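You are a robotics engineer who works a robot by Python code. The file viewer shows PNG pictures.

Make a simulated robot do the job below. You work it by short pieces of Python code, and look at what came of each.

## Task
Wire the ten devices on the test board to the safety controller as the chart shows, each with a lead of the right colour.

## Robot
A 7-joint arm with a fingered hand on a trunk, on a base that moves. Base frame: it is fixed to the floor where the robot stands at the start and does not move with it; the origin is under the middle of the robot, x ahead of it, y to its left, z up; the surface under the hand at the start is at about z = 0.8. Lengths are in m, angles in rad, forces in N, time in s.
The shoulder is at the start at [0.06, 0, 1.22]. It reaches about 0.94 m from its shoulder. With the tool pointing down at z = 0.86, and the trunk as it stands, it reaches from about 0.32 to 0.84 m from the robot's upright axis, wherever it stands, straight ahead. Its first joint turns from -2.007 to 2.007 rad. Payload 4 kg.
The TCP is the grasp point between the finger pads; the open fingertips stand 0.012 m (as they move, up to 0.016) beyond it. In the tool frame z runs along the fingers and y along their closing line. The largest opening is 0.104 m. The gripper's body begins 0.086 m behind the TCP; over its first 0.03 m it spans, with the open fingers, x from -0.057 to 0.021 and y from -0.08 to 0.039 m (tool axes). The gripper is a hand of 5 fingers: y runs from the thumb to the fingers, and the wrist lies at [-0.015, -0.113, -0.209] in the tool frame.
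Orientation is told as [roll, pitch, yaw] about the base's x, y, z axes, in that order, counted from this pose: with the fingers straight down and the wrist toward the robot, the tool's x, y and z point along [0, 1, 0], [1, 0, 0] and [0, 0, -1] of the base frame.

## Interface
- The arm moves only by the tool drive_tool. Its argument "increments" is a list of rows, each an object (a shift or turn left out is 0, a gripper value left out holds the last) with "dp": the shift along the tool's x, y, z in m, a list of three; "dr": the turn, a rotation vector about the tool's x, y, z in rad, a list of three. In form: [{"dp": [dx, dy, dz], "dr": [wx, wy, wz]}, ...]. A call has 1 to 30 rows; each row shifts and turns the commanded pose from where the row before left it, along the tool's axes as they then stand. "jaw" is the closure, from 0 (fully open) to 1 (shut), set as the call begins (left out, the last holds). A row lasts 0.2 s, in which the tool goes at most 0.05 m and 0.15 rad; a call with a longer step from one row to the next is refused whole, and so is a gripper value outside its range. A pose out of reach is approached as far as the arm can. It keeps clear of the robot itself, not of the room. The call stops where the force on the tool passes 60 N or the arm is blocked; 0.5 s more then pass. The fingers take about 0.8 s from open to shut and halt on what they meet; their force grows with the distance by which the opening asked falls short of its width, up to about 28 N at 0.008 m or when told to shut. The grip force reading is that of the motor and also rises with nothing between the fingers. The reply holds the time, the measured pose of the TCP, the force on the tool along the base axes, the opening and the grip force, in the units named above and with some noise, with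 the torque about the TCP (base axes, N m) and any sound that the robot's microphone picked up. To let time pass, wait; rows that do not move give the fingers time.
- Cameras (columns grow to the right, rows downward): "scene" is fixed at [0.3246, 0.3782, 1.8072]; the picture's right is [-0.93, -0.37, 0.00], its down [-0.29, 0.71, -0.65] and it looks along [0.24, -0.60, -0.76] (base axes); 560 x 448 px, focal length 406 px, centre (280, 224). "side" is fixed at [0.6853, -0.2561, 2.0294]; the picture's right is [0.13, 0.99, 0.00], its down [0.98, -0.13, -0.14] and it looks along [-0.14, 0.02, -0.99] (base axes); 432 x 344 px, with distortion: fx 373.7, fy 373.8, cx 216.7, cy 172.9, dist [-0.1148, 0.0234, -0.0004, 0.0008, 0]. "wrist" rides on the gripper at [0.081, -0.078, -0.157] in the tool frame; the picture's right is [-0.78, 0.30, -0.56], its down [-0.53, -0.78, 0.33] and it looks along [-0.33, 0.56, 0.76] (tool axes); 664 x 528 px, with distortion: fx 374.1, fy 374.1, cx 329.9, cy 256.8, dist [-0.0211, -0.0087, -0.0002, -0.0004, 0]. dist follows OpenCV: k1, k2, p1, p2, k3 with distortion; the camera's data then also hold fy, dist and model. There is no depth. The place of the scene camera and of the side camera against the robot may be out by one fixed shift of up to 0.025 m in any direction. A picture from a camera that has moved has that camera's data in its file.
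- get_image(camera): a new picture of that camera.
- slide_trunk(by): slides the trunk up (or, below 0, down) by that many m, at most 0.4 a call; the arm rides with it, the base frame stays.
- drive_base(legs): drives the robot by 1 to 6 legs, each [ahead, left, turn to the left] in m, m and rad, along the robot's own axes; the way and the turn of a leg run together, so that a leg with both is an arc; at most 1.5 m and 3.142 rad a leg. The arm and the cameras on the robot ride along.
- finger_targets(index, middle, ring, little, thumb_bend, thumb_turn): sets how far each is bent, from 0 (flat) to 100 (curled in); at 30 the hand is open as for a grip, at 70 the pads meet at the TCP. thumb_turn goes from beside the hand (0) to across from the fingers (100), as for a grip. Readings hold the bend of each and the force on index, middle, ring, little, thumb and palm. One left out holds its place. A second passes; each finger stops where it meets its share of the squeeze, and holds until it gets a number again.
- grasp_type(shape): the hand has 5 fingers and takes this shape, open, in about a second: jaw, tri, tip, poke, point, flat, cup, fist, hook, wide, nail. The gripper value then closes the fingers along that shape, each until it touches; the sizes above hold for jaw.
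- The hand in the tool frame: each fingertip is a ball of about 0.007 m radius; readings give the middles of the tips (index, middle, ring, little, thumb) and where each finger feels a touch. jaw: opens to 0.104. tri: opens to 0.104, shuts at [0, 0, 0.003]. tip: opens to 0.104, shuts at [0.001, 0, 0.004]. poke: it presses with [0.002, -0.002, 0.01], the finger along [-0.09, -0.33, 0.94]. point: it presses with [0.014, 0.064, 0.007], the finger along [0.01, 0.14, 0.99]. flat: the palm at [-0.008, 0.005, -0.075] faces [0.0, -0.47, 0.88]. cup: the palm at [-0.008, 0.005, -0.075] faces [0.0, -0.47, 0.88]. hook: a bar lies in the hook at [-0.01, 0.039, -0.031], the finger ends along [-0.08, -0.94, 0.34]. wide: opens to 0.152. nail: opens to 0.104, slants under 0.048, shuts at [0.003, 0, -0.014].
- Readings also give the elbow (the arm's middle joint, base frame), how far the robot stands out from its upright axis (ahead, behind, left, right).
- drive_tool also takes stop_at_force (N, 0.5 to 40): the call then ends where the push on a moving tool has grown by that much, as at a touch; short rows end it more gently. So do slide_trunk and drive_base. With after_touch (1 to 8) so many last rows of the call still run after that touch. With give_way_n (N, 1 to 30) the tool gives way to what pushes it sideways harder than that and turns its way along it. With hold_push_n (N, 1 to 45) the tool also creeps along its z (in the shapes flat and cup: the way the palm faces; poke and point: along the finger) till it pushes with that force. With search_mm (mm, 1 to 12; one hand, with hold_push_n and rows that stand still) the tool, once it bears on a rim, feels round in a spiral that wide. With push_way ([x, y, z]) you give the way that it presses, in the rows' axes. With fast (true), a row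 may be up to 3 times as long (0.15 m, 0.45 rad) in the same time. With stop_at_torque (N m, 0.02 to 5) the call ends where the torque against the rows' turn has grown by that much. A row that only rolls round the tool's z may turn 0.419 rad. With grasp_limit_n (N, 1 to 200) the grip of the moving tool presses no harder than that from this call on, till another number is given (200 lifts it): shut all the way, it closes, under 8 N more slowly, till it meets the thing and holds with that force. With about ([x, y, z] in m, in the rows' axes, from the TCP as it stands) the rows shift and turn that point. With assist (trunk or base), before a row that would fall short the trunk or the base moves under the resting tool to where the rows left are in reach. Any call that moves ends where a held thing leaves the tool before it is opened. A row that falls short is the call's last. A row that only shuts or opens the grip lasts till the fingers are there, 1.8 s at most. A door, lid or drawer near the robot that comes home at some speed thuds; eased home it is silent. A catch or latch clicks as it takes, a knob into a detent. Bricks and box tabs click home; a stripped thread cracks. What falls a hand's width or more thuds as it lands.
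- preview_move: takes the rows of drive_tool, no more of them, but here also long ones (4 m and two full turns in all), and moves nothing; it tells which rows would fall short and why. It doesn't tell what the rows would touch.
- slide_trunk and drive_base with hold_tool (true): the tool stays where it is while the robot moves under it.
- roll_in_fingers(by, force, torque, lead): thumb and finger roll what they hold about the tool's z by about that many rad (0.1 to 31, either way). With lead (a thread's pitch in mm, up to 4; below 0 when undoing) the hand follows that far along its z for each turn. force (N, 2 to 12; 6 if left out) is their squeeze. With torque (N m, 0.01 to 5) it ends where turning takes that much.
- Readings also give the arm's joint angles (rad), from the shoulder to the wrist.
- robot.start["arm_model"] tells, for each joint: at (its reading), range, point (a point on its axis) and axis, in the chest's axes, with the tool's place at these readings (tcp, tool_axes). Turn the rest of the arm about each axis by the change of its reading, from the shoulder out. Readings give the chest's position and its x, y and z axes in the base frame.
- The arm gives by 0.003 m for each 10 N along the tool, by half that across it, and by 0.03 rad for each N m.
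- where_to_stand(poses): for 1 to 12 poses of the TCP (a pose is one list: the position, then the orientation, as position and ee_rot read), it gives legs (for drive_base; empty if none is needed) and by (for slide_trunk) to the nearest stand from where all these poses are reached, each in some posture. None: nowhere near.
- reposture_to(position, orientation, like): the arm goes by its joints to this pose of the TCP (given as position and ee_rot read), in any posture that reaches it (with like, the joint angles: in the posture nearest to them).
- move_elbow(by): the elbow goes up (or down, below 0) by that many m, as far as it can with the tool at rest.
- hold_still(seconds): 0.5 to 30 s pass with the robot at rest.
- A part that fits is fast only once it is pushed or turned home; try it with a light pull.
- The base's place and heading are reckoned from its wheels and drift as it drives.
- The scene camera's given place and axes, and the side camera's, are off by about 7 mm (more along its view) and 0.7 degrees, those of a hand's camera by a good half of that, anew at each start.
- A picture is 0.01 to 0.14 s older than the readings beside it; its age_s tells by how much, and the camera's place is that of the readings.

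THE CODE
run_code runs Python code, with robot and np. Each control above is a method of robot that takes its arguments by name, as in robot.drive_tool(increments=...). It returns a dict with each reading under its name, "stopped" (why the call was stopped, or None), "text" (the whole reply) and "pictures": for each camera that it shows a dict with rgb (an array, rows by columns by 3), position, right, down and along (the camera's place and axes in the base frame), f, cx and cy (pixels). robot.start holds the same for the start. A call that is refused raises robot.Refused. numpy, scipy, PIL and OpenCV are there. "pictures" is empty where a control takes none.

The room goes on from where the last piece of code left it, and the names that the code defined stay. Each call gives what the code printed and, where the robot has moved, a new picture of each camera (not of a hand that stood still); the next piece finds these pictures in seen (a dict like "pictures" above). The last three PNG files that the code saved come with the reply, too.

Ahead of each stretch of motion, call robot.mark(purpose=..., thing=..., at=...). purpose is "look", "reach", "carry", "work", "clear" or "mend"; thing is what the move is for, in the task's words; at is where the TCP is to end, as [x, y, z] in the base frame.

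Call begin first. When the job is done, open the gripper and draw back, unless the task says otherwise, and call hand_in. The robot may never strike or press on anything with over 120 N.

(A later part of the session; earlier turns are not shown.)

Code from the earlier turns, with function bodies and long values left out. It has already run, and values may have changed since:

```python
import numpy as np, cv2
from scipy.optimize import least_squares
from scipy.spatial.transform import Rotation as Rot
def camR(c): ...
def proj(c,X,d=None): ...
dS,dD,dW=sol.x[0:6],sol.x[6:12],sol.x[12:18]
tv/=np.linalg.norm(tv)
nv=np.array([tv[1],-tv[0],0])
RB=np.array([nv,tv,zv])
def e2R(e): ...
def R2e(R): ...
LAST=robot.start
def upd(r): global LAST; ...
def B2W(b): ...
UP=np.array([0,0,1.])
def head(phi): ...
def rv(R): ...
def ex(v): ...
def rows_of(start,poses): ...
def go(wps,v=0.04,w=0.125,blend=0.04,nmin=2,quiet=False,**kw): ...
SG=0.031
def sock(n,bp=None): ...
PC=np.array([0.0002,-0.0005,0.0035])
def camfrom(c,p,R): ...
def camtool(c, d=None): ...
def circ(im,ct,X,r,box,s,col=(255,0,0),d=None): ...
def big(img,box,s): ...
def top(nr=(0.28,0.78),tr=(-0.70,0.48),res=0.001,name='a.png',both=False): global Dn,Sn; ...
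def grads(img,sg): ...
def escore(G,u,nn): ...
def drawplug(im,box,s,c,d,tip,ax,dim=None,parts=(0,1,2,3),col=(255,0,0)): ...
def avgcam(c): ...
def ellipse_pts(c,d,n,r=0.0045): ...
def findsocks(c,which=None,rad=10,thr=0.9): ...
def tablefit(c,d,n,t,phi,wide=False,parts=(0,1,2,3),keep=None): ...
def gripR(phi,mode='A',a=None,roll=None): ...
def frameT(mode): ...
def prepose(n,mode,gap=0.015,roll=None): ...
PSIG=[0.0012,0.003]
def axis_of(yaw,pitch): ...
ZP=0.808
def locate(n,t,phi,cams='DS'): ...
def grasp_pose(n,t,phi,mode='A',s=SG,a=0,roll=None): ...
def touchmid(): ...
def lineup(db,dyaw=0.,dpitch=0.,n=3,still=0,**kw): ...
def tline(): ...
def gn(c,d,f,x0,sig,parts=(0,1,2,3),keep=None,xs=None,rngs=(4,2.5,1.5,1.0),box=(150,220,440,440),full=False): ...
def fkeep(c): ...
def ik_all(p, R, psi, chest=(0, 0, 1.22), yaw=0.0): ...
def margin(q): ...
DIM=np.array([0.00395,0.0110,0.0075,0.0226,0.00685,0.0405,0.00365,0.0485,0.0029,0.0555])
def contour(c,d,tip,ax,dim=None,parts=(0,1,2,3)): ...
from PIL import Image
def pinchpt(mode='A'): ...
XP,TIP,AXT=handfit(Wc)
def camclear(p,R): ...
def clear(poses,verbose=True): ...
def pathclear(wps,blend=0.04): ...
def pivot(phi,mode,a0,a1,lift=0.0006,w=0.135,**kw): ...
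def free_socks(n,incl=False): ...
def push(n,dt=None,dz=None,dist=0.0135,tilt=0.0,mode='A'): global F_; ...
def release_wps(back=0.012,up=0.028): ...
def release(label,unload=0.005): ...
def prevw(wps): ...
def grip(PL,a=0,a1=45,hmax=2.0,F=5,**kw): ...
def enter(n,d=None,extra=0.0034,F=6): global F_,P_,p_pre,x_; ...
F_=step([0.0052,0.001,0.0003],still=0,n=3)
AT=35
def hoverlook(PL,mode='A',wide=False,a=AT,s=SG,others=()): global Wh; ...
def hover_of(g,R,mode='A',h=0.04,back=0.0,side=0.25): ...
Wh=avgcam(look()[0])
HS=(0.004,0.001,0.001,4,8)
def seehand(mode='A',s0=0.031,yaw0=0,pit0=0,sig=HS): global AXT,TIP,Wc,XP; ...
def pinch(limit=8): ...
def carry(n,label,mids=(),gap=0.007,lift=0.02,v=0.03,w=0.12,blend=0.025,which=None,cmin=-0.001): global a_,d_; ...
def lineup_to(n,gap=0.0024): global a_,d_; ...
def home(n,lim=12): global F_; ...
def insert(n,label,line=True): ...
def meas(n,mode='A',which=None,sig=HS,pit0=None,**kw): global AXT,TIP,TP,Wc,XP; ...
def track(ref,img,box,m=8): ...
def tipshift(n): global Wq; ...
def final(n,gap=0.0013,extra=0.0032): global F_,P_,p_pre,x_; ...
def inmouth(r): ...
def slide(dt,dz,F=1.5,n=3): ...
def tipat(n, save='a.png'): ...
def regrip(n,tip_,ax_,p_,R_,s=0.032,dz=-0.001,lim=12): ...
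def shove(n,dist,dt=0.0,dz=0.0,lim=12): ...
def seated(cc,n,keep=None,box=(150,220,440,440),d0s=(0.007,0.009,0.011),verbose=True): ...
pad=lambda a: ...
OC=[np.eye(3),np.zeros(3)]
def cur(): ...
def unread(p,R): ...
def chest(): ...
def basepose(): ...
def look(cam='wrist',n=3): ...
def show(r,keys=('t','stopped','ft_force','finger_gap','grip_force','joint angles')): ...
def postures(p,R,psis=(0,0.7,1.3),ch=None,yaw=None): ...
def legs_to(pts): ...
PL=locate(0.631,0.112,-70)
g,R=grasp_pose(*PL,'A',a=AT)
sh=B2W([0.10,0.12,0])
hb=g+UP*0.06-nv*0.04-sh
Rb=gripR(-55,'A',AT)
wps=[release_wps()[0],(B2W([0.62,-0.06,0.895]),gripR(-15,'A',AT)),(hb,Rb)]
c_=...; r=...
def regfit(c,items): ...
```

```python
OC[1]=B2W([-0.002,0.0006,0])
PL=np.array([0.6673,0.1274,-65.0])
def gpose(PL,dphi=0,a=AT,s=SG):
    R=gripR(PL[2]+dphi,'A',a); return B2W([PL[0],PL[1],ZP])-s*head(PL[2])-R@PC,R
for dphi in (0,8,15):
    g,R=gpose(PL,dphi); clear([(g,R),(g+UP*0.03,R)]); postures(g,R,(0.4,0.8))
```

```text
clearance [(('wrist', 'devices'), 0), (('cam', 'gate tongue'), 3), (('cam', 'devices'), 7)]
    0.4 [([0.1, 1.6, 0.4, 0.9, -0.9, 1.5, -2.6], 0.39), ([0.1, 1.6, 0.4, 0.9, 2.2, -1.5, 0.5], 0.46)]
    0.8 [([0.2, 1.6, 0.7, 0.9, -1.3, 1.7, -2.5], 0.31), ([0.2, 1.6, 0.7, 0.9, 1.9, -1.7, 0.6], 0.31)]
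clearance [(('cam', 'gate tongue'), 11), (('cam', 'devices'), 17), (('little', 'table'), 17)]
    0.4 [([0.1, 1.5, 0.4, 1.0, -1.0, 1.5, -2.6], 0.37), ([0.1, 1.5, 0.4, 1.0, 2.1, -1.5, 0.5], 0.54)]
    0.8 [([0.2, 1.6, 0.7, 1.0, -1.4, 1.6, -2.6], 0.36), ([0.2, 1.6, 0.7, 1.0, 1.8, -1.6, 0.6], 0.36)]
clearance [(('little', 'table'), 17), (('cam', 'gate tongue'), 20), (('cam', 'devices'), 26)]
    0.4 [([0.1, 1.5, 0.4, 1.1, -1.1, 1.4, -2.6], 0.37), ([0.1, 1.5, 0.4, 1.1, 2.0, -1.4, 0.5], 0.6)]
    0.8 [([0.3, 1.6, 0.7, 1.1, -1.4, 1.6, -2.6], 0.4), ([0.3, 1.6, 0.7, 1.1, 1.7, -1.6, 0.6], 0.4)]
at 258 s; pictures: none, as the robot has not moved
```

```python
def hoverlook(PL,dphi=0,wide=False,a=AT,s=SG,others=()):
    global Wh
    Wh=avgcam(look()[0]); ct=camtool(Wh); ut=proj(ct,Wh['tips'][4],dW); ui=proj(ct,Wh['tips'][0],dW)
    keep=lambda u:(np.linalg.norm(u-ut,axis=1)>18)&(np.linalg.norm(u-ui,axis=1)>13)&~((u[:,0]>ut[0])&(u[:,1]>ut[1]-17)&(u[:,1]<ut[1]+45))&(u[:,0]<362)
    x,sc=tablefit(Wh,dW,*PL,wide=wide,keep=keep); print('plug',x.round(4),'score %.2f'%sc,'shift',((x-PL)*[1e3,1e3,1]).round(1))
    u0=proj(Wh,B2W([x[0],x[1],ZP])-0.025*head(x[2]),dW); u0=np.clip(u0,[100,85],[564,443])
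    box=(int(u0[0]-100),int(u0[1]-85),int(u0[0]+100),int(u0[1]+85)); im=big(Wh['rgb'],box,3); drawplug(im,box,3,Wh,dW,B2W([x[0],x[1],ZP]),head(x[2]))
    for o in others:
        y,s2=tablefit(Wh,dW,*o,wide=True,keep=keep); print('other',y.round(4),'score %.2f'%s2); drawplug(im,box,3,Wh,dW,B2W([y[0],y[1],ZP]),head(y[2]),col=(0,0,255))
    g,R=gpose(x,dphi,a,s)
    for k in (0,4): circ(im,Wh,g+R@Wh['tips'][k],0.0075,box,3,(0,255,0),dW)
    Image.fromarray(im).save('a.png'); return x
def hov(PL,dphi=0,a=AT,h=0.03):
    g,R=gpose(PL,dphi,a); return g+UP*h-head(PL[2]+dphi)*0.008-R[:,1]*0.004,R
def descend(PL,dphi=0,a=AT,F=5.0,s=SG,side=0.0,**kw):
    g,R=gpose(PL,dphi,a,s); g=g-side*R[:,1]
    p,Rc=cur(); off=p-Wh['ap']
    if np.abs(off).max()>0.004: print('odd offset',off); return None
    r=go([(g+off+UP*0.018,R),(g+off-UP*0.005,R)],v=0.005,blend=0.006,stop_at_force=F,quiet=True,**kw)
    hh=((cur()[0]+cur()[1]@PC)[2]-ZP)*1e3; print('pinch above axis mm %.1f'%hh,'stopped' if r['stopped'] else 'NOT stopped',r['ft_force'],r.get('touch'),r['joint angles']); return hh if r['stopped'] else None
DPH=10; hp=hov(PL,DPH); robot.mark(purpose='reach',thing='second yellow lead, first plug',at=[float(x) for x in gpose(PL,DPH)[0]])
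if pathclear([hp])>0.005:
    r=go([hp],v=0.03); PL=hoverlook(PL,DPH,wide=True)
```

```text
clearance [(('cam', 'devices'), 21), (('cam', 'gate tongue'), 21), (('wrist', 'devices'), 34)]
rows 5 err mm [-0.7 -1.2  0.5] deg 0.2
TCP(board) [0.6505 0.1646 0.8413] {'t': 259.7, 'stopped': None, 'ft_force': [0.7, -0.6, -0.2], 'finger_gap': 0.0227, 'grip_force': 0.0, 'joint angles': [0.346, 1.628, 0.941, 1.121, 1.588, -1.801, 0.614]}
plug [  0.6672   0.1265 -65.0656] score 0.93 shift [-0.1 -0.9 -0.1]
at 260 s; pictures: scene, wrist, side, a.png
```

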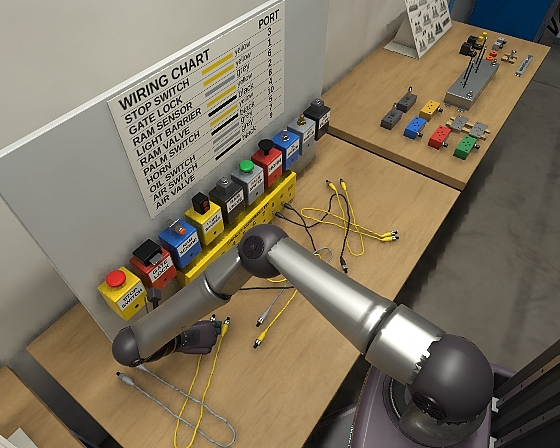

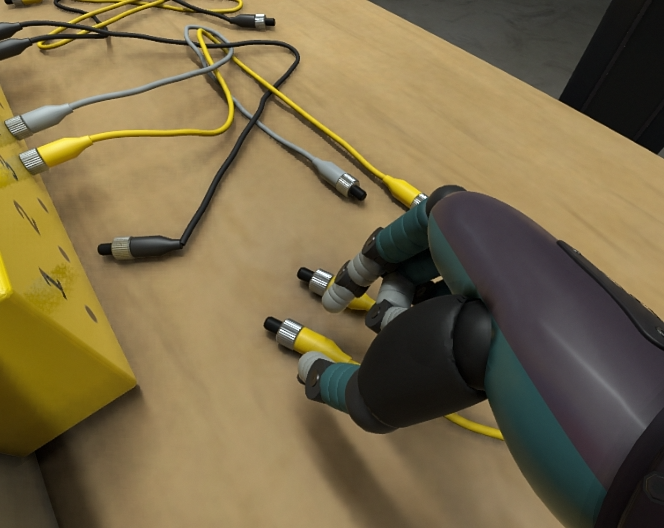

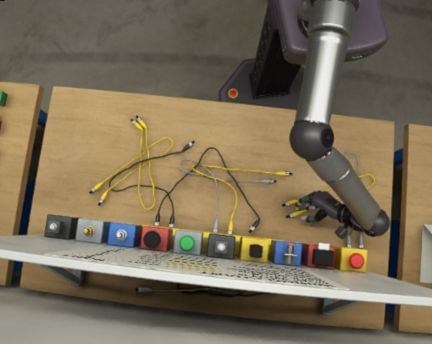

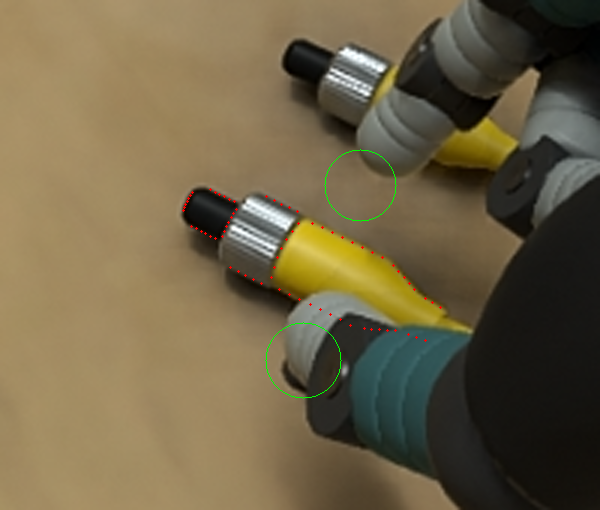

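```python
def pickup(PL,dphi=0,a=AT,**kw):
    hh=descend(PL,dphi,a,**kw)
    if hh is None or hh>3.6: print('no clean landing'); return False
    return pinch() and abs(XP[3])<14 and XP[2]>-0.0066
r=None
if pickup(PL,DPH):
    r=carry('p3','second yellow lead, first plug, to port 3',mids=[((0.655,0.08,0.868),0.55)])
```

```text
pinch above axis mm 2.2 stopped [-0.1, -0.1, 1.2] [[-0.005, 0.0198, 0.0106], None, None, None, None] [0.337, 1.679, 0.913, 1.066, 1.564, -1.754, 0.6]
gap 0.0106 grip 3.1 [2.9, 0.1, 0.0, 0.0, 3.9, 0.0]
   idx [  3.  -11.9  -2.9] thb [ 1.4 13.7 -2.2] touch [ 3.8 -6.7 -4.1] [ 0.9  8.7 -4.4]
hand: s,L,U,yaw,pitch [32.   0.6 -5.7  2.8  4.2] spread [0.6 0.4 0.6 3.9 5.8] 6 prior LU [ 1.  -5.9] yaw 5.3 delta -4.3 cost 51
clearance [(('cam', 'gate tongue'), 10), (('cam', 'devices'), 20), (('little', 'table'), 20)]
clearance [(('cam', 'devices'), 14), (('thumb', 'controller'), 28), (('index', 'controller'), 29)]
rows 11 err mm [-0.5 -1.5 -1.1] deg 0.31
TCP(board) [ 0.6985 -0.0056  0.8508] {'t': 266.3, 'stopped': None, 'ft_force': [-0.1, -0.5, -1.2], 'finger_gap': 0.0105, 'grip_force': 3.9, 'joint angles': [0.819, 1.356, 0.686, 1.632, 1.009, -1.157, 0.016]}
   idx [  3.  -11.9  -2.9] thb [ 2.5 13.5 -2.3] touch [ 3.7 -7.3 -3.5] [ 1.5  8.2 -5. ]
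pnp ['p2', 'p3', 'p6', 'p7', 'd4'] shift mm [0.6 1.3 0.2] mrad [ 0.9 -0.3  0.2] max res 1.0
hand: s,L,U,yaw,pitch [ 32.8  -1.1 -10.   -3.   17.3] spread [0.1 0.2 0.3 0.1 0.1] 4 prior LU [ 0.5 -5.9] yaw 2.2 delta -4.3 cost 42
socket - tip [ 6.5  4.9 -1.6] yaw/pitch [-5.8 12.8] cam clear 0.025
at 266 s; pictures: scene, wrist, side, a.png
```

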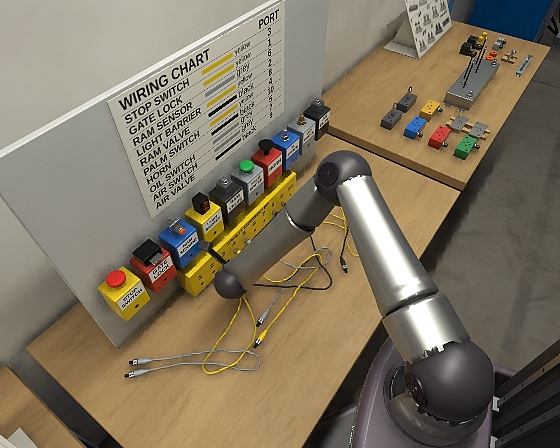

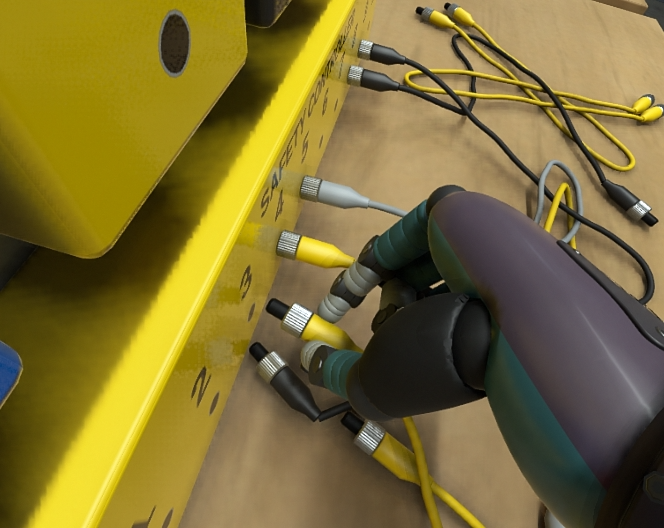

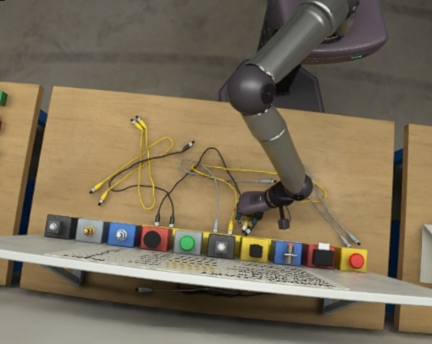

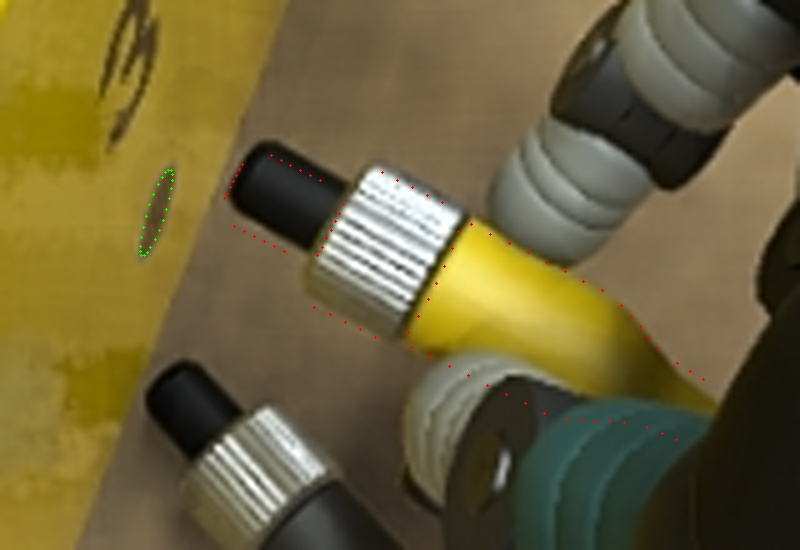

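```python
def handfit(c,mode='A',s0=0.031,yaw0=0,pit0=0,sig=HS,keep=None,parts=(0,1,2,3),verbose=True,wide=False):
    Mm=np.array(frameT(mode)); pp,dl=pinchpt(mode); ft=np.array(LAST['fingertips'])@Mm.T
    yawf=2.9*(ft[0,0]-ft[4,0])*1e3-1.0
    def f(x):
        ax=np.array([1,np.tan(np.radians(x[3])),np.tan(np.radians(x[4]))]); ax/=np.linalg.norm(ax)
        return Mm.T@(np.array([pp[0],x[1],x[2]])+x[0]*ax),Mm.T@ax,DIM
    x0=np.array([s0,pp[1],pp[2],yawf,pit0]); kp=keep or fkeep(c); ct=camtool(c); G=grads(c['rgb'],1.2); cand=[]
    for s in np.arange(s0-0.005,s0+0.0051,0.001):
        for ya in (np.arange(-20,21,4) if wide else (yawf-4,yawf,yawf+4)):
            for pi in np.arange(-30,37,3):
                for dL in ((-0.001,0.001) if wide else (0,)):
                    x=np.array([s,pp[1]+dL,pp[2],ya,pi]); u,nn,l=contour(ct,dW,*f(x),parts); cand.append(((escore(G,u,nn)*kp(u)).mean(),tuple(x)))
    cand.sort(reverse=True); out=[]
    for sc,xs in cand[:(16 if wide else 8)]:
        x,sd,cost,st=gn(ct,dW,f,x0,sig,keep=kp,xs=np.array(xs),full=True,rngs=(2.5,1.5,1.0),parts=parts); out.append((cost+1.5*(60-sum(v[1] for v in st.values())),x,sd,st))
    cost,x,sd,st=min(out,key=lambda o:o[0]); good=[o[1] for o in out if o[0]<cost+4]; x=np.mean(good,0)
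    if cost>45 and not wide: return handfit(c,mode,s0,yaw0,pit0,(sig[0],sig[1],sig[2],8,20),keep,parts,verbose,True)
    if verbose: print('hand: s,L,U,yaw,pitch',(x*[1e3,1e3,1e3,1,1]).round(1),'spread',(np.std(good,0)*[1e3,1e3,1e3,1,1]).round(1),len(good),'prior LU',(pp[1:]*1e3).round(1),'yaw %.1f'%yawf,'delta',None if dl is None else round(dl*1e3,1),'cost %.0f'%cost)
    return x,f(x)[0],f(x)[1]
d_,a_=meas('p3',which=free_socks('p3',True),sig=(0.004,0.001,0.001,8,20),pit0=10,wide=True)
```

```text
pnp ['p2', 'p3', 'p6', 'p7', 'd4'] shift mm [0.6 1.3 0.2] mrad [ 0.9 -0.3  0.2] max res 1.0
hand: s,L,U,yaw,pitch [31.9  0.4 -6.7 -7.4 15.4] spread [0.1 0.2 0.4 0.1 0.1] 8 prior LU [ 0.5 -5.9] yaw 0.5 delta -4.3 cost 27
socket - tip [ 7.2  5.7 -3.6] yaw/pitch [-10.   10.8] cam clear 0.025
at 266 s; pictures: a.png
```

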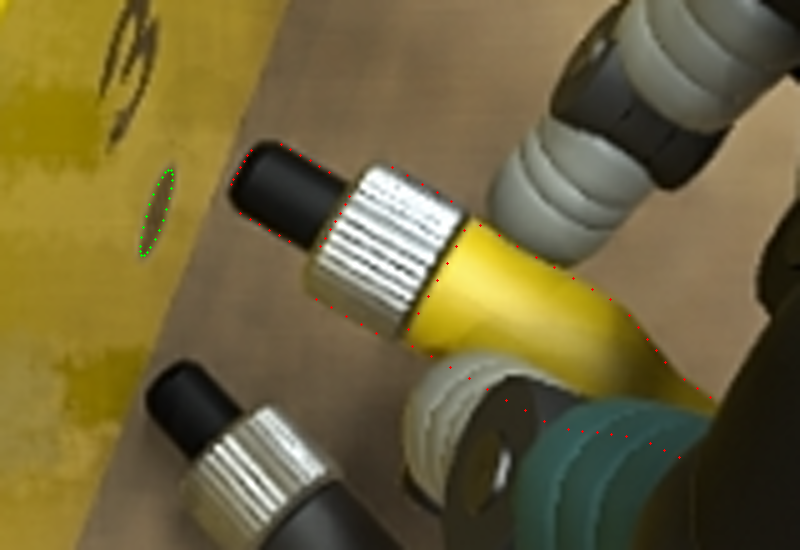

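```python
robot.mark(purpose='work',thing='second yellow lead, first plug, into port 3',at=[float(x) for x in cur()[0]+B2W(d_+[0.011,0,0])])
r=lineup([d_[0]-0.0035,d_[1],d_[2]],dyaw=9.0,dpitch=-5.5,n=3); show(r); tline()
d_,a_=meas('p3',which=free_socks('p3'),sig=(0.004,0.001,0.001,8,10),wide=True)
```

```text
TCP(board) [ 0.7016 -0.0045  0.849 ] {'t': 267.4, 'stopped': None, 'ft_force': [0.2, 0.4, -0.4], 'finger_gap': 0.0104, 'grip_force': 4.0, 'joint angles': [0.833, 1.323, 0.667, 1.63, 1.021, -1.056, -0.168]}
   idx [  3.  -11.9  -2.9] thb [ 2.1 13.3 -2.3] touch [ 3.2 -6.5 -3.2] [ 2.   8.5 -4.9]
pnp ['p1', 'p2', 'p6', 'p7', 'd4'] shift mm [0.9 1.  0.6] mrad [-0.8  0.1 -2.9] max res 33.3
hand: s,L,U,yaw,pitch [31.8  0.5 -6.1 -9.5 13.7] spread [0.  0.  0.1 1.  2.5] 3 prior LU [ 1.  -5.5] yaw 1.6 delta -3.7 cost 27
socket - tip [4.  1.1 0.3] yaw/pitch [-3.7  3.9] cam clear 0.017
at 267 s; pictures: scene, wrist, side, a.png
```

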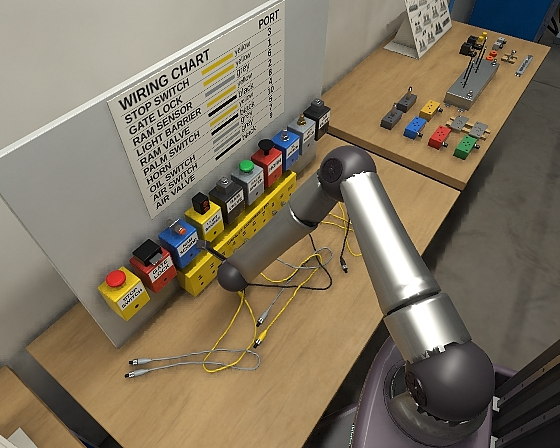

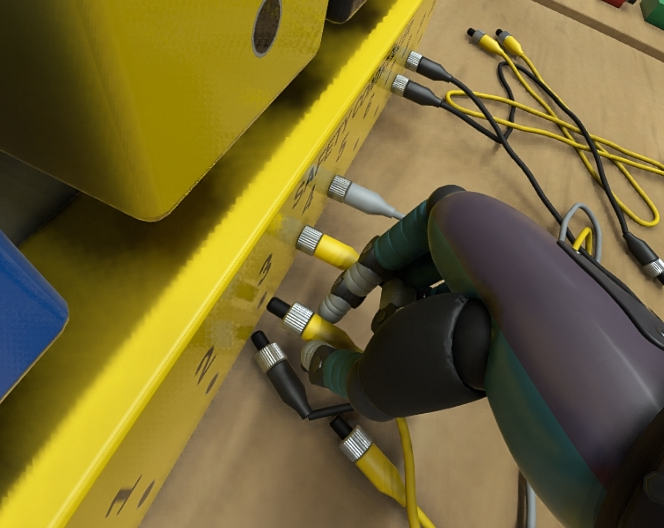

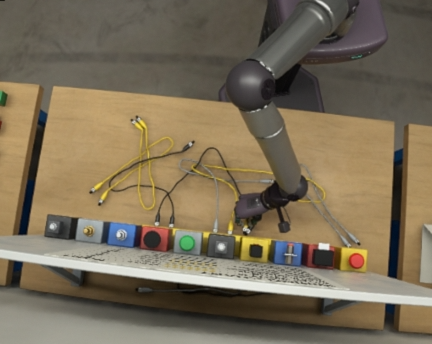

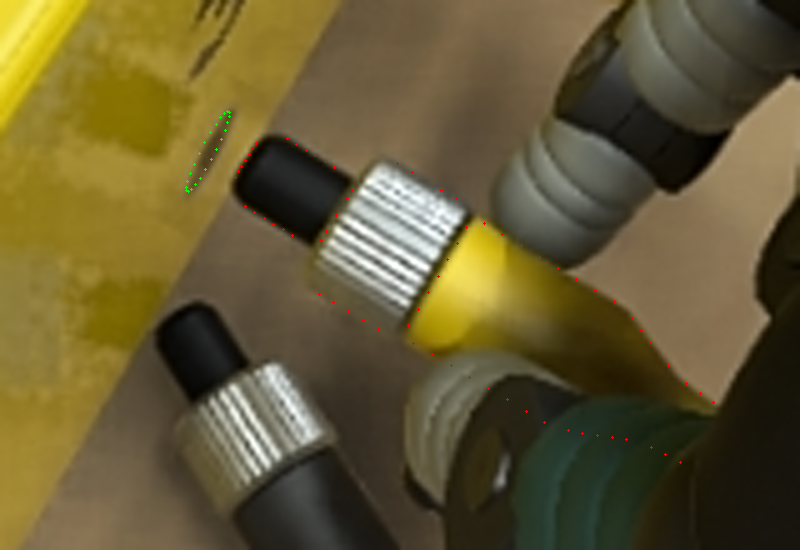

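```python
def pnp(c,which=None,thr=1.5,rad=10,verbose=True):
    o=findsocks(c,which,thr=thr,rad=rad); ns=list(o)
    def pose(e): return c['ap']+e[:3],ex(e[3:])@c['aR']
    while ns:
        Y=np.array([sock(n) for n in ns]); U=np.array([o[n][0] for n in ns])
        def res(e): return np.r_[((proj(camfrom(c,*pose(e)),Y,dW)-U)/0.25).ravel(),e[:3]/PSIG[0],e[3:]/PSIG[1]]
        s=least_squares(res,np.zeros(6),x_scale=0.001,loss='soft_l1',f_scale=2); e=np.abs(s.fun[:-6]).reshape(-1,2).max(1)
        if e.max()>3.5 and len(ns)>1: ns.pop(int(np.argmax(e))); continue
        if verbose: print('pnp',ns,'shift mm',(RB@s.x[:3]*1e3).round(1),'mrad',(RB@s.x[3:]*1e3).round(1),'max res %.1f'%e.max())
        return (*pose(s.x),o)
    print('no socket seen'); return c['ap'],c['aR'],o
def tipat(n,save='a.png',y0=0,p0=0):
    c=avgcam(look(n=3)[0]); p,R,o=pnp(c,free_socks(n),verbose=False); cc=camfrom(c,p,R)
    f=lambda x:(sock(n)+B2W([x[0],x[3],x[4]]),axis_of(x[1],x[2]),DIM)
    el=ellipse_pts(cc,dW,n)[1]; k0=fkeep(c); u0=proj(cc,sock(n),dW); e=proj(cc,sock(n)-0.01*nv,dW)-u0; e/=np.linalg.norm(e)
    kp=lambda u:k0(u)&((u-u0)@e>3.5); out=[]
    for dd in (-0.001,0.001,0.003):
        for t0 in (-0.003,-0.0015,0,0.0015,0.003):
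            for ya in (-4,0,4):
                x,sd,cost,st=gn(cc,dW,f,np.array([0,y0,p0,0,0.]),[0.01,8,8,0.01,0.00003],keep=kp,xs=[dd,y0+ya,p0,t0,0],full=True,rngs=(2.5,1.5,1.0)); out.append((cost+2*(45-sum(v[1] for v in st.values())),x))
    cost,x=min(out,key=lambda o:o[0]); print('   depth %.1f yaw %.1f pitch %.1f t %.1f cost %.0f'%(x[0]*1e3,x[1],x[2],x[3]*1e3,cost),'cam clear %.3f'%camclear(p,R))
    box=(235,275,355,365); im=big(c['rgb'],box,6); drawplug(im,box,6,cc,dW,*f(x)[:2])
    for u in el: cv2.circle(im,(int((u[0]-box[0])*6),int((u[1]-box[1])*6)),1,(0,255,0),-1)
    Image.fromarray(im).save(save); return x
def touchin(n,d,extra=0.0018):
    global F_,xt
    p,R=cur(); g=max(d[0],0.0005); g1=max(0,g-0.0018); rest=g-g1+extra
    rows=[B2W([g1,d[1],d[2]]),B2W([rest*0.3,0,0]),B2W([rest*0.4,0,0]),B2W([rest*0.3,0,0])]
    r=upd(robot.drive_tool(increments=[dict(dp=list(R.T@v)) for v in rows])); F_=RB@np.array(r['ft_force'])
    print('touch: adv',(RB@(cur()[0]-p)*1e3).round(1),'F',F_.round(1),r['stopped']); tline()
    xt=tipat(n,y0=a_[0],p0=a_[1]); return xt
xt=touchin('p3',[0.004,0.0009,-0.0003])
```

```text
touch: adv [5.  1.6 1.1] F [-0.3  0.9  0.4] stopped in row 4: the held thing left the tool; the commanded pose is now the measured one
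   depth -0.1 yaw 13.9 pitch 11.3 t 4.4 cost 68 cam clear 0.012
at 269 s; pictures: scene, wrist, side, a.png
```

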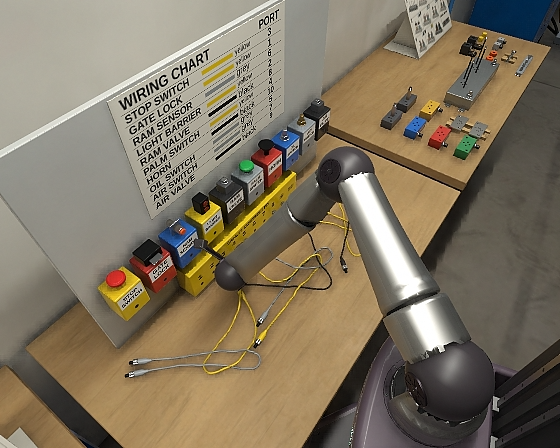

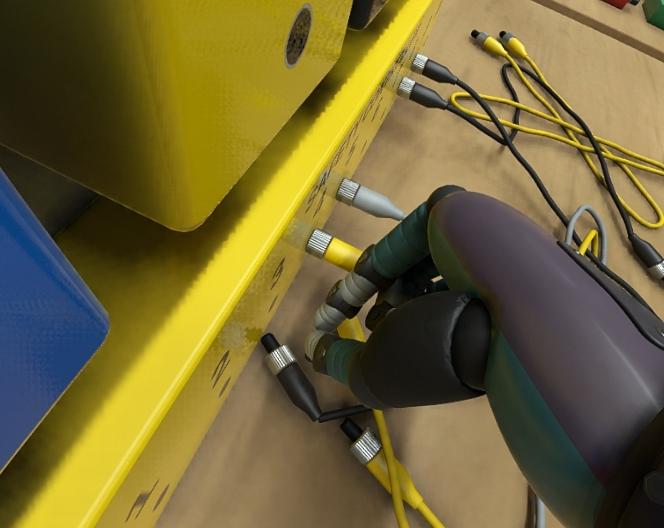

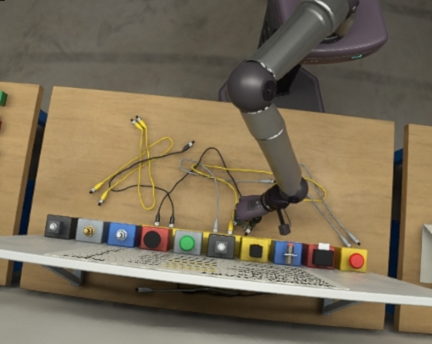

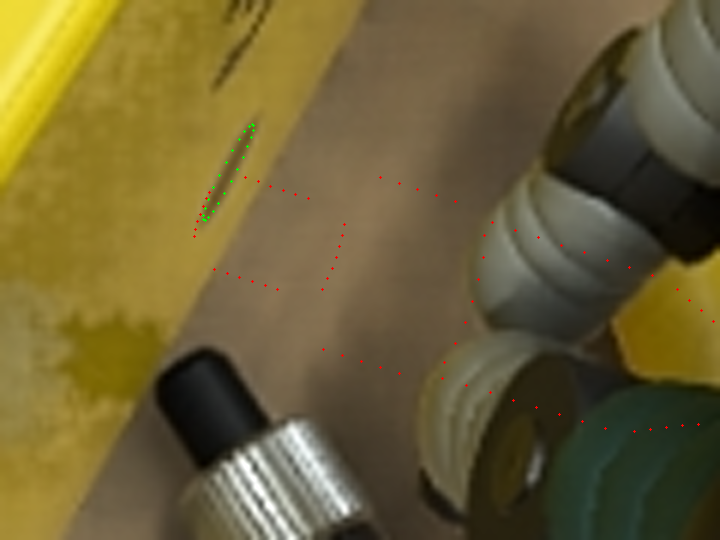

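```python
tg=(B2W([0.635,0.03,0.868]),gripR(-20,'A',AT))
robot.mark(purpose='mend',thing='second yellow lead, first plug',at=[float(x) for x in tg[0]])
wps=[(cur()[0]-0.02*nv+0.012*UP,cur()[1]),tg]
if pathclear(wps,0.015)>0.004:
    r=go(wps,v=0.03,blend=0.015,jaw=0.78); top(nr=(0.45,0.78),tr=(-0.25,0.45),res=0.0007,both=True)
```

```text
clearance [(('cam', 'devices'), 19), (('index', 'controller'), 30), (('thumb', 'controller'), 39)]
rows 7 err mm [-0.8  0.1  0.4] deg 0.27
TCP(board) [0.6342 0.0301 0.8684] {'t': 270.8, 'stopped': None, 'ft_force': [0.3, -0.6, -0.3], 'finger_gap': 0.022, 'grip_force': 0.0, 'joint angles': [0.744, 1.363, 0.742, 1.773, 1.126, -1.443, 0.412]}
at 271 s; pictures: scene, wrist, side, a.png
```

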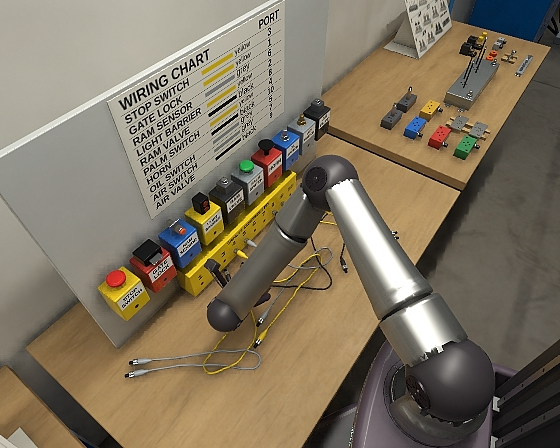

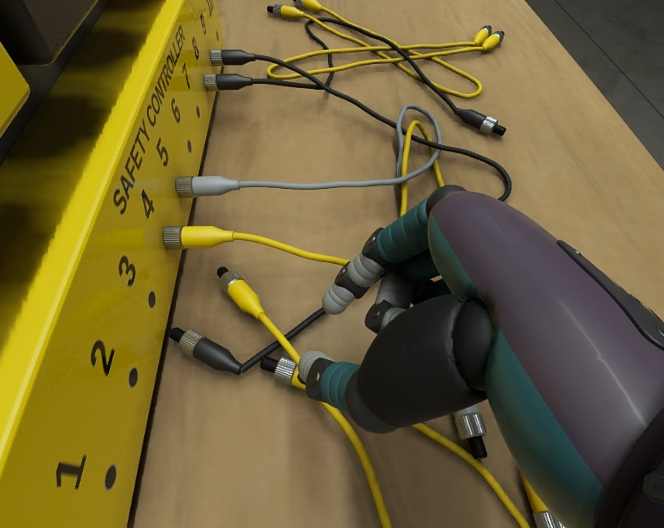

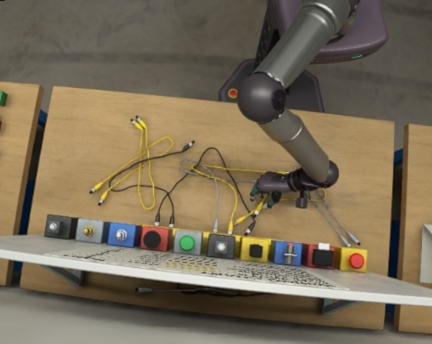

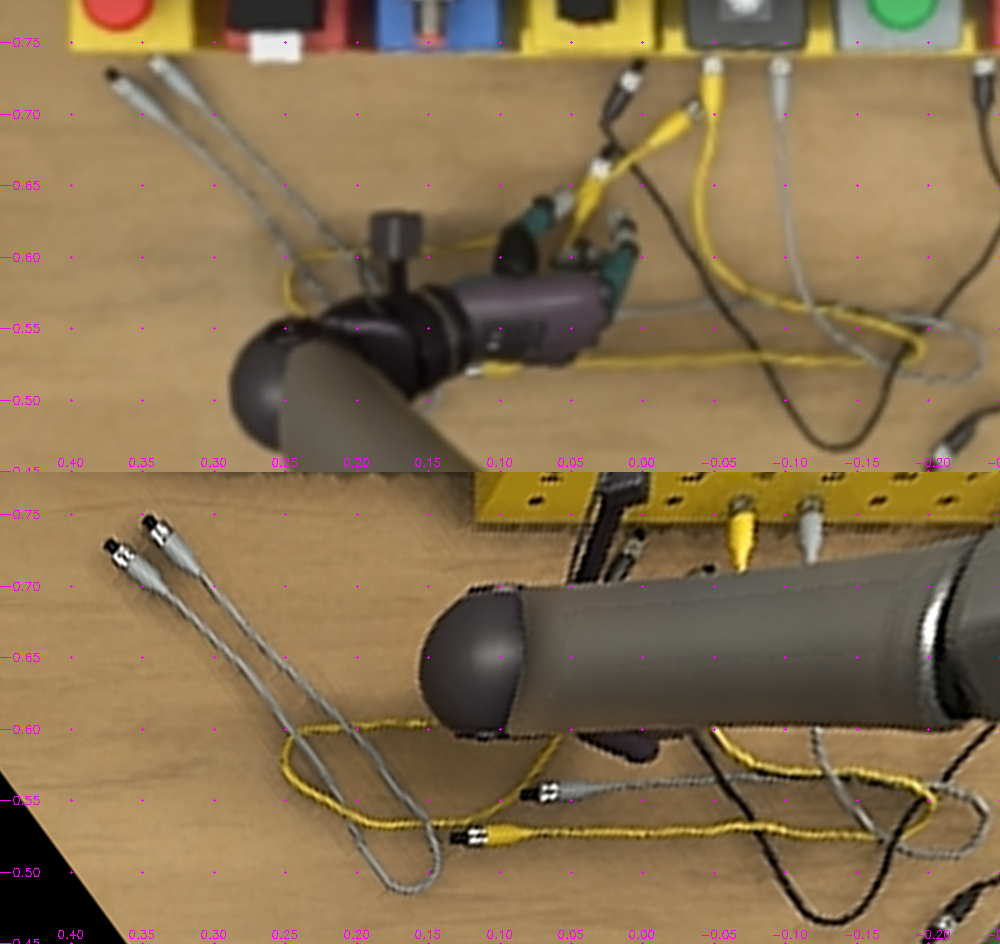

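```python
c_=avgcam(look(n=4)[0]); p_,R_,o_=pnp(c_,free_socks('x')); cc_=camfrom(c_,p_,R_)
def lyingfit(c,e,box=None,pit=(0,-6,-12),keep=None):
    # plug on the table whose nut rests on it; tail may be propped up
    def f(x):
        ax=axis_of(x[2],x[3]); z=ZP+x[4]+0.011*ax[2]; return B2W([x[0],x[1],z]),ax,DIM
    u=proj(c,B2W([e[0],e[1],ZP]),dW); box=box or (int(max(0,u[0]-110)),int(max(0,u[1]-110)),int(u[0]+130),int(u[1]+130)); out=[]
    x0,_=tablefit(c,dW,*e,wide=True,keep=keep)
    for pi in pit:
        x,sd,cost,st=gn(c,dW,f,np.r_[x0,0,0],[0.005,0.005,8,8,0.0005],xs=np.r_[x0,pi,0],box=box,full=True,keep=keep); out.append((cost+2*(60-sum(v[1] for v in st.values())),x))
    cost,x=min(out,key=lambda o:o[0]); print('lying',x.round(4),'cost %.0f'%cost); return x,f
xl,f_=lyingfit(cc_,(0.712,-0.048,-53))
box=(160,220,340,400); im=big(c_['rgb'],box,5); drawplug(im,box,5,cc_,dW,*f_(xl)[:2]); PL=xl[:3]
for dphi,a in ((10,40),(10,36),(15,36)):
    g,R=gpose(PL,dphi,a,0.035); clear([(g,R),(g+UP*0.04,R)])
for k in (0,4): circ(im,cc_,g+R@c_['tips'][k],0.0075,box,5,(0,255,0),dW)
Image.fromarray(im).save('a.png')
```

```text
pnp ['p1', 'p2', 'p3', 'p6', 'p7', 'p10'] shift mm [1.8 1.2 0.1] mrad [ 1.5 -0.2 -0.2] max res 0.4
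lying [ 7.13500e-01 -4.82000e-02 -5.19116e+01 -8.73960e+00 -3.00000e-04] cost -17
clearance [(('little', 'table'), 11), (('cam', 'devices'), 13), (('wrist', 'gate tongue'), 33)]
clearance [(('cam', 'devices'), 3), (('little', 'table'), 16), (('wrist', 'gate tongue'), 21)]
clearance [(('cam', 'devices'), 11), (('little', 'table'), 16), (('wrist', 'gate tongue'), 34)]
at 271 s; pictures: a.png
```

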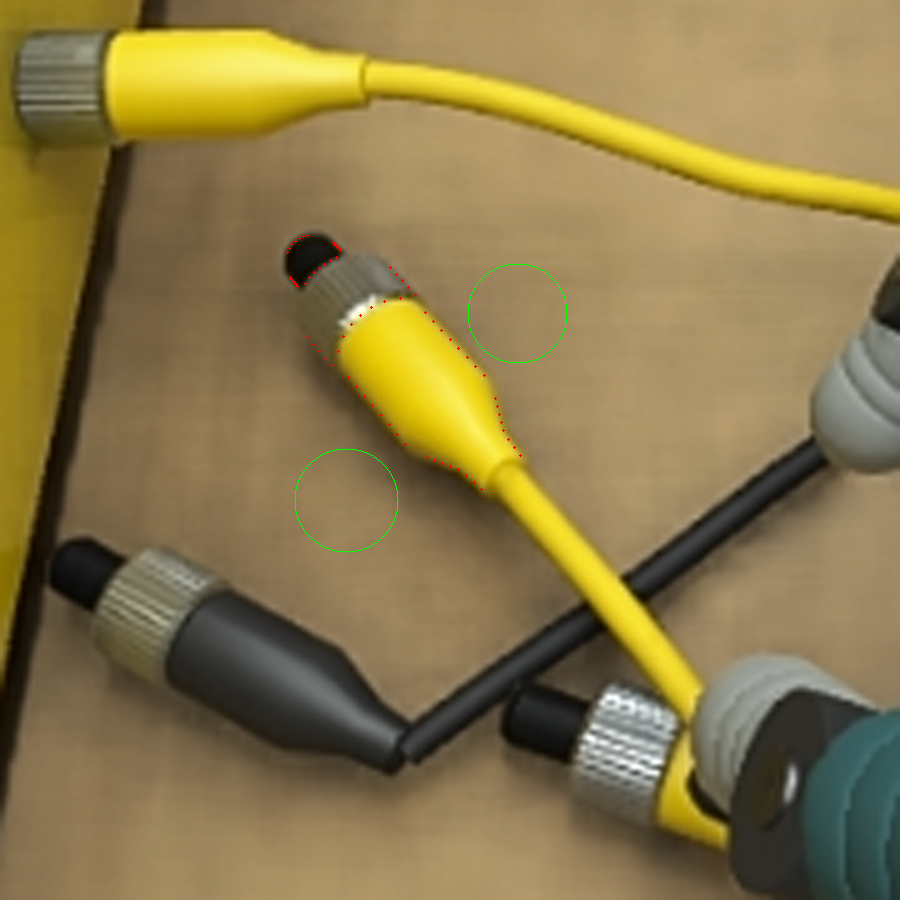

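```python
dOC=B2W([0.001,0.0011,0]); OC[1]=OC[1]+dOC
DPH=15; A1=36; g,R=gpose(PL,DPH,A1,0.034); hp=(g+UP*0.04+0.012*tv-0.008*nv,R)
robot.mark(purpose='mend',thing='second yellow lead, first plug',at=[float(x) for x in g])
def pinch(limit=8,press=0.0):
    R=cur()[1]
    if press: r=upd(robot.drive_tool(increments=[dict(dp=list(R.T@(-UP*press)))]))
    r=upd(robot.drive_tool(increments=[dict(dp=[0,0,0])]*2,jaw=1.0,grasp_limit_n=limit)); print('gap',r['finger_gap'],'grip',r['grip_force'],r['finger forces'],'Fz',r['ft_force'][2]); tline()
    if touchmid() is None or r['finger_gap']<0.003: print('no plug between the tips'); return False
    seehand(); return r['grip_force']>0.8*limit
if pathclear([hp])>0.005:
    off=cur()[0]-p_
    r=go([(hp[0]+off,R),(g+off+UP*0.02+0.002*tv,R)],v=0.02,blend=0.01,jaw=0.80)
    Wh=avgcam(look(n=3)[0]); xl,f_=lyingfit(Wh,PL,keep=fkeep(Wh)); PL=xl[:3]
    hh=descend(PL,DPH,A1,s=0.034)
    if hh is not None and hh<3.6: ok=pinch(); print(ok)
```

```text
clearance [(('cam', 'devices'), 18), (('wrist', 'gate tongue'), 40), (('thumb', 'controller'), 43)]
rows 7 err mm [1.5 0.8 1.3] deg 0.56
TCP(board) [ 0.6901 -0.0171  0.8316] {'t': 272.5, 'stopped': None, 'ft_force': [-0.5, -0.5, 0.3], 'finger_gap': 0.0218, 'grip_force': 0.1, 'joint angles': [0.686, 1.517, 0.738, 1.346, 1.283, -1.468, 0.323]}
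lying [ 7.13200e-01 -4.81000e-02 -5.14934e+01 -8.46750e+00  2.00000e-04] cost 22
pinch above axis mm 1.1 stopped [1.1, 0.8, 3.0] [[-0.0051, 0.0181, 0.0118], None, None, None, None] [0.681, 1.553, 0.717, 1.319, 1.258, -1.438, 0.347]
gap 0.008 grip 3.7 [4.9, 0.0, 0.0, 0.1, 5.5, 0.0] Fz 1.0
   idx [  3.3 -10.9  -4. ] thb [ 2.  15.2 -2.7] touch [ 3.5 -5.6 -4.1] [ 1.4 10.2 -2.7]
hand: s,L,U,yaw,pitch [ 33.1   2.1  -0.6  -8.2 -10.9] spread [0. 0. 0. 0. 0.] 2 prior LU [ 2.3 -3.4] yaw 2.7 delta -0.1 cost 19
False
at 276 s; pictures: scene, wrist, side, a.png
```

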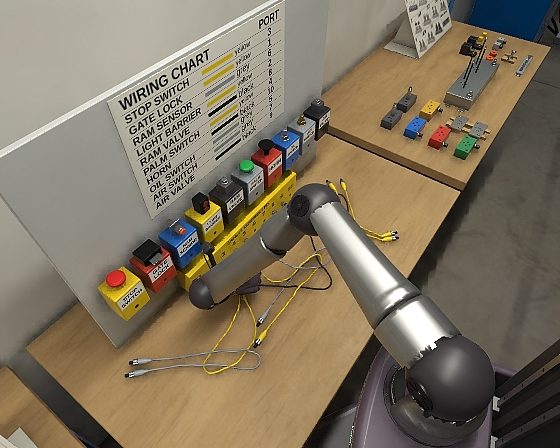

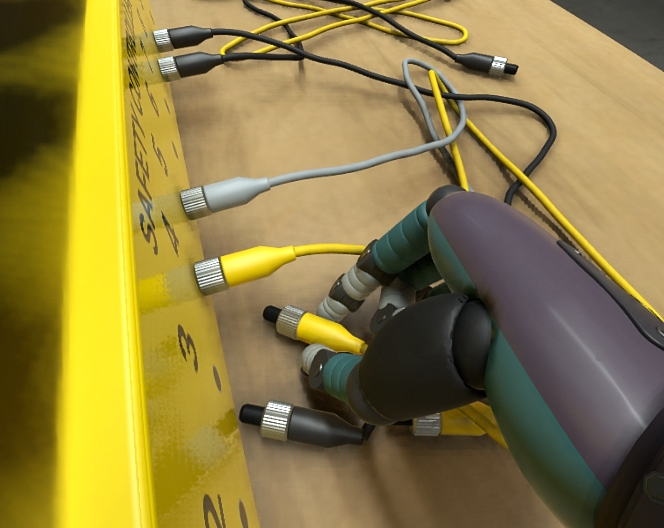

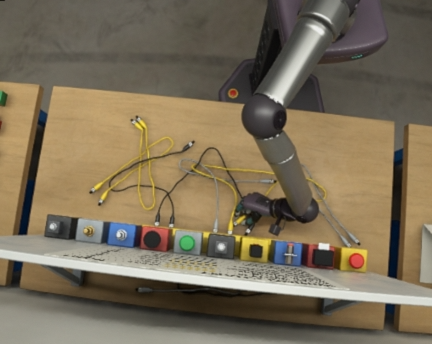

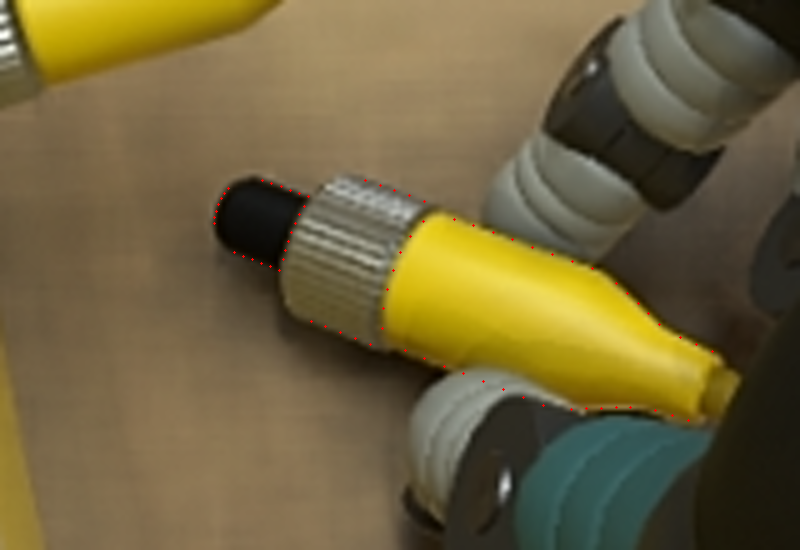

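```python
p,R=cur(); P0=p+R@PC; S=gripR(PL[2]+DPH-5,'A',A1+2.5); q=P0+UP*0.0008-S@PC; clear([(q,S)])
r=upd(robot.drive_tool(increments=rows_of((p,R),[(q,S)]),jaw=0.835)); print(r['finger_gap'])
ok=pinch(); print(ok)
```

```text
clearance [(('cam', 'devices'), 11), (('little', 'table'), 14), (('thumb', 'controller'), 35)]
0.0125
gap 0.0085 grip 7.8 [8.2, 0.0, 0.1, 0.0, 8.2, 0.1] Fz 0.2
   idx [  2.6 -11.4  -3.3] thb [ 1.  14.2 -3. ] touch [ 3.8 -5.8 -3.8] [ 0.6  8.3 -2.9]
hand: s,L,U,yaw,pitch [ 33.6   1.1  -2.5  -2.3 -13.3] spread [0.  0.  0.1 0.  0. ] 8 prior LU [ 1.3 -3.6] yaw 3.7 delta -0.6 cost 21
True
at 278 s; pictures: scene, wrist, side, a.png
```

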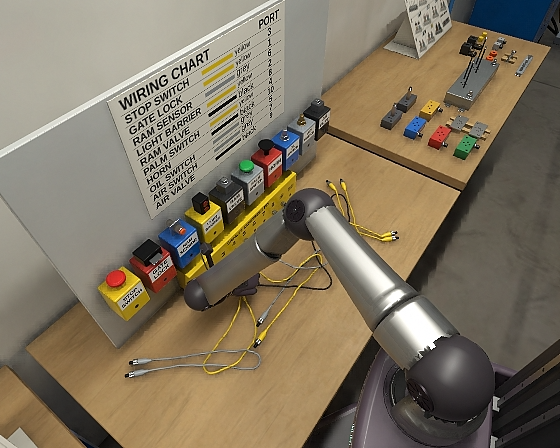

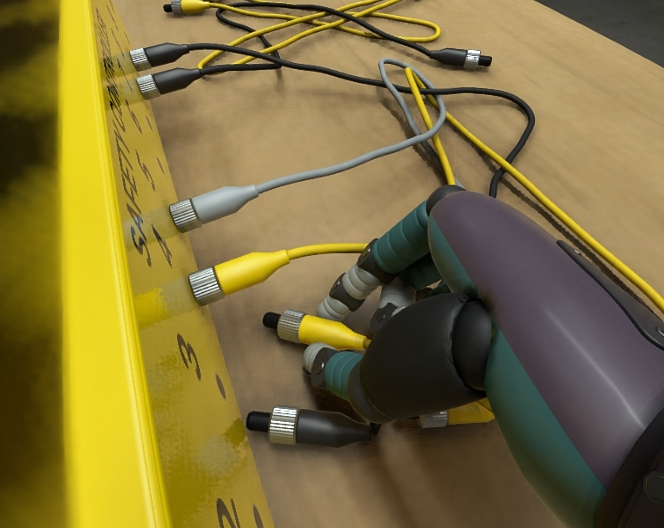

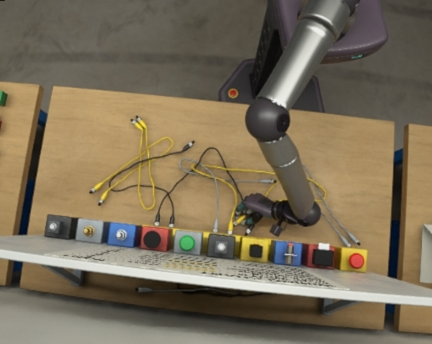

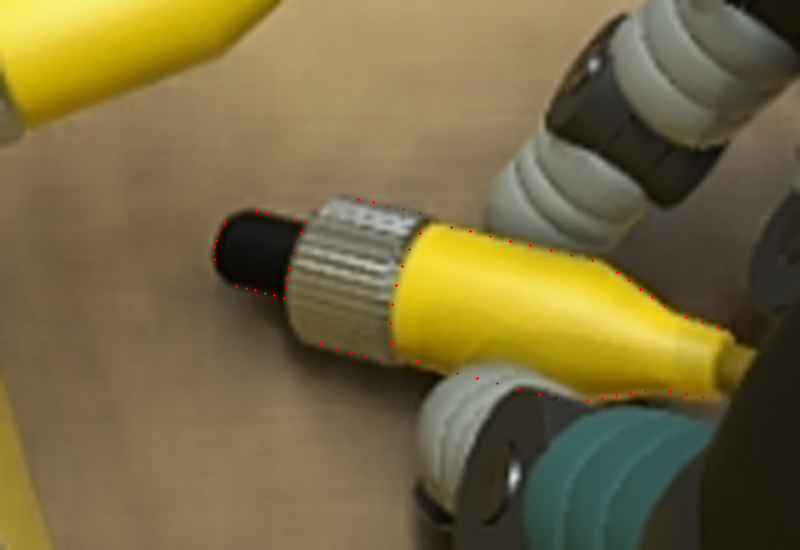

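```python
def carry(n,label,mids=(),gap=0.007,lift=0.02,v=0.03,w=0.12,blend=0.025,which=None,cmin=-0.001,first=None,back=0.014):
    global d_,a_
    pp,Rp=prepose(n,'A',gap); p0,R0=cur(); wps=[(p0+(UP*lift if first is None else first),R0@ex(rv(R0.T@Rp)*0.03))]
    for b,s in mids: wps.append((B2W(b),R0@ex(rv(R0.T@Rp)*s)))
    wps+=[(pp-back*nv+UP*0.003,Rp),(pp,Rp)]
    c1=pathclear(wps,blend); c2=clear([(pp+(gap+0.011)*nv,Rp)])
    if c1<0.003 or c2<cmin: print('too close, not moved'); return None
    robot.mark(purpose='carry',thing=label,at=[float(x) for x in pp])
    r=go(wps,v=v,w=w,blend=blend); tline()
    if r['stopped'] or touchmid() is None: print('LOST or stopped'); return None
    d_,a_=meas(n,which=which or free_socks(n,True),sig=HS); return r
r=carry('p3','second yellow lead, first plug, to port 3',first=B2W([-0.012,0.022,0.010]),mids=[((0.675,0.008,0.845),0.6)],blend=0.012,v=0.02)
```

```text
clearance [(('cam', 'devices'), 12), (('little', 'table'), 14), (('index', 'table'), 35)]
clearance [(('index', 'controller'), 38), (('little', 'table'), 41), (('thumb', 'controller'), 48)]
rows 10 err mm [ 0.9 -0.4  0.1] deg 0.29
TCP(board) [ 0.6979 -0.0051  0.8481] {'t': 280.5, 'stopped': None, 'ft_force': [-0.1, 0.2, 0.6], 'finger_gap': 0.0074, 'grip_force': 8.0, 'joint angles': [0.768, 1.372, 0.49, 1.745, 0.588, -1.164, 0.543]}
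   idx [ 2.8 -9.9 -2.5] thb [ 1.2 13.6 -2.1] touch [ 3.6 -6.1 -3.6] [ 1.4  8.6 -2.1]
pnp ['p1', 'p2', 'p3', 'p6', 'p7', 'p10', 'd4'] shift mm [0.6 0.4 0.4] mrad [2.2 2.3 1.4] max res 0.7
hand: s,L,U,yaw,pitch [34.2  1.1 -3.3 -4.2 -9. ] spread [0.  0.  0.  0.  0.1] 8 prior LU [ 1.2 -3.4] yaw 3.6 delta -1.5 cost 19
socket - tip [ 4.8  1.2 -3.1] yaw/pitch [-2.   4.2] cam clear 0.093
at 281 s; pictures: scene, wrist, side, a.png
```

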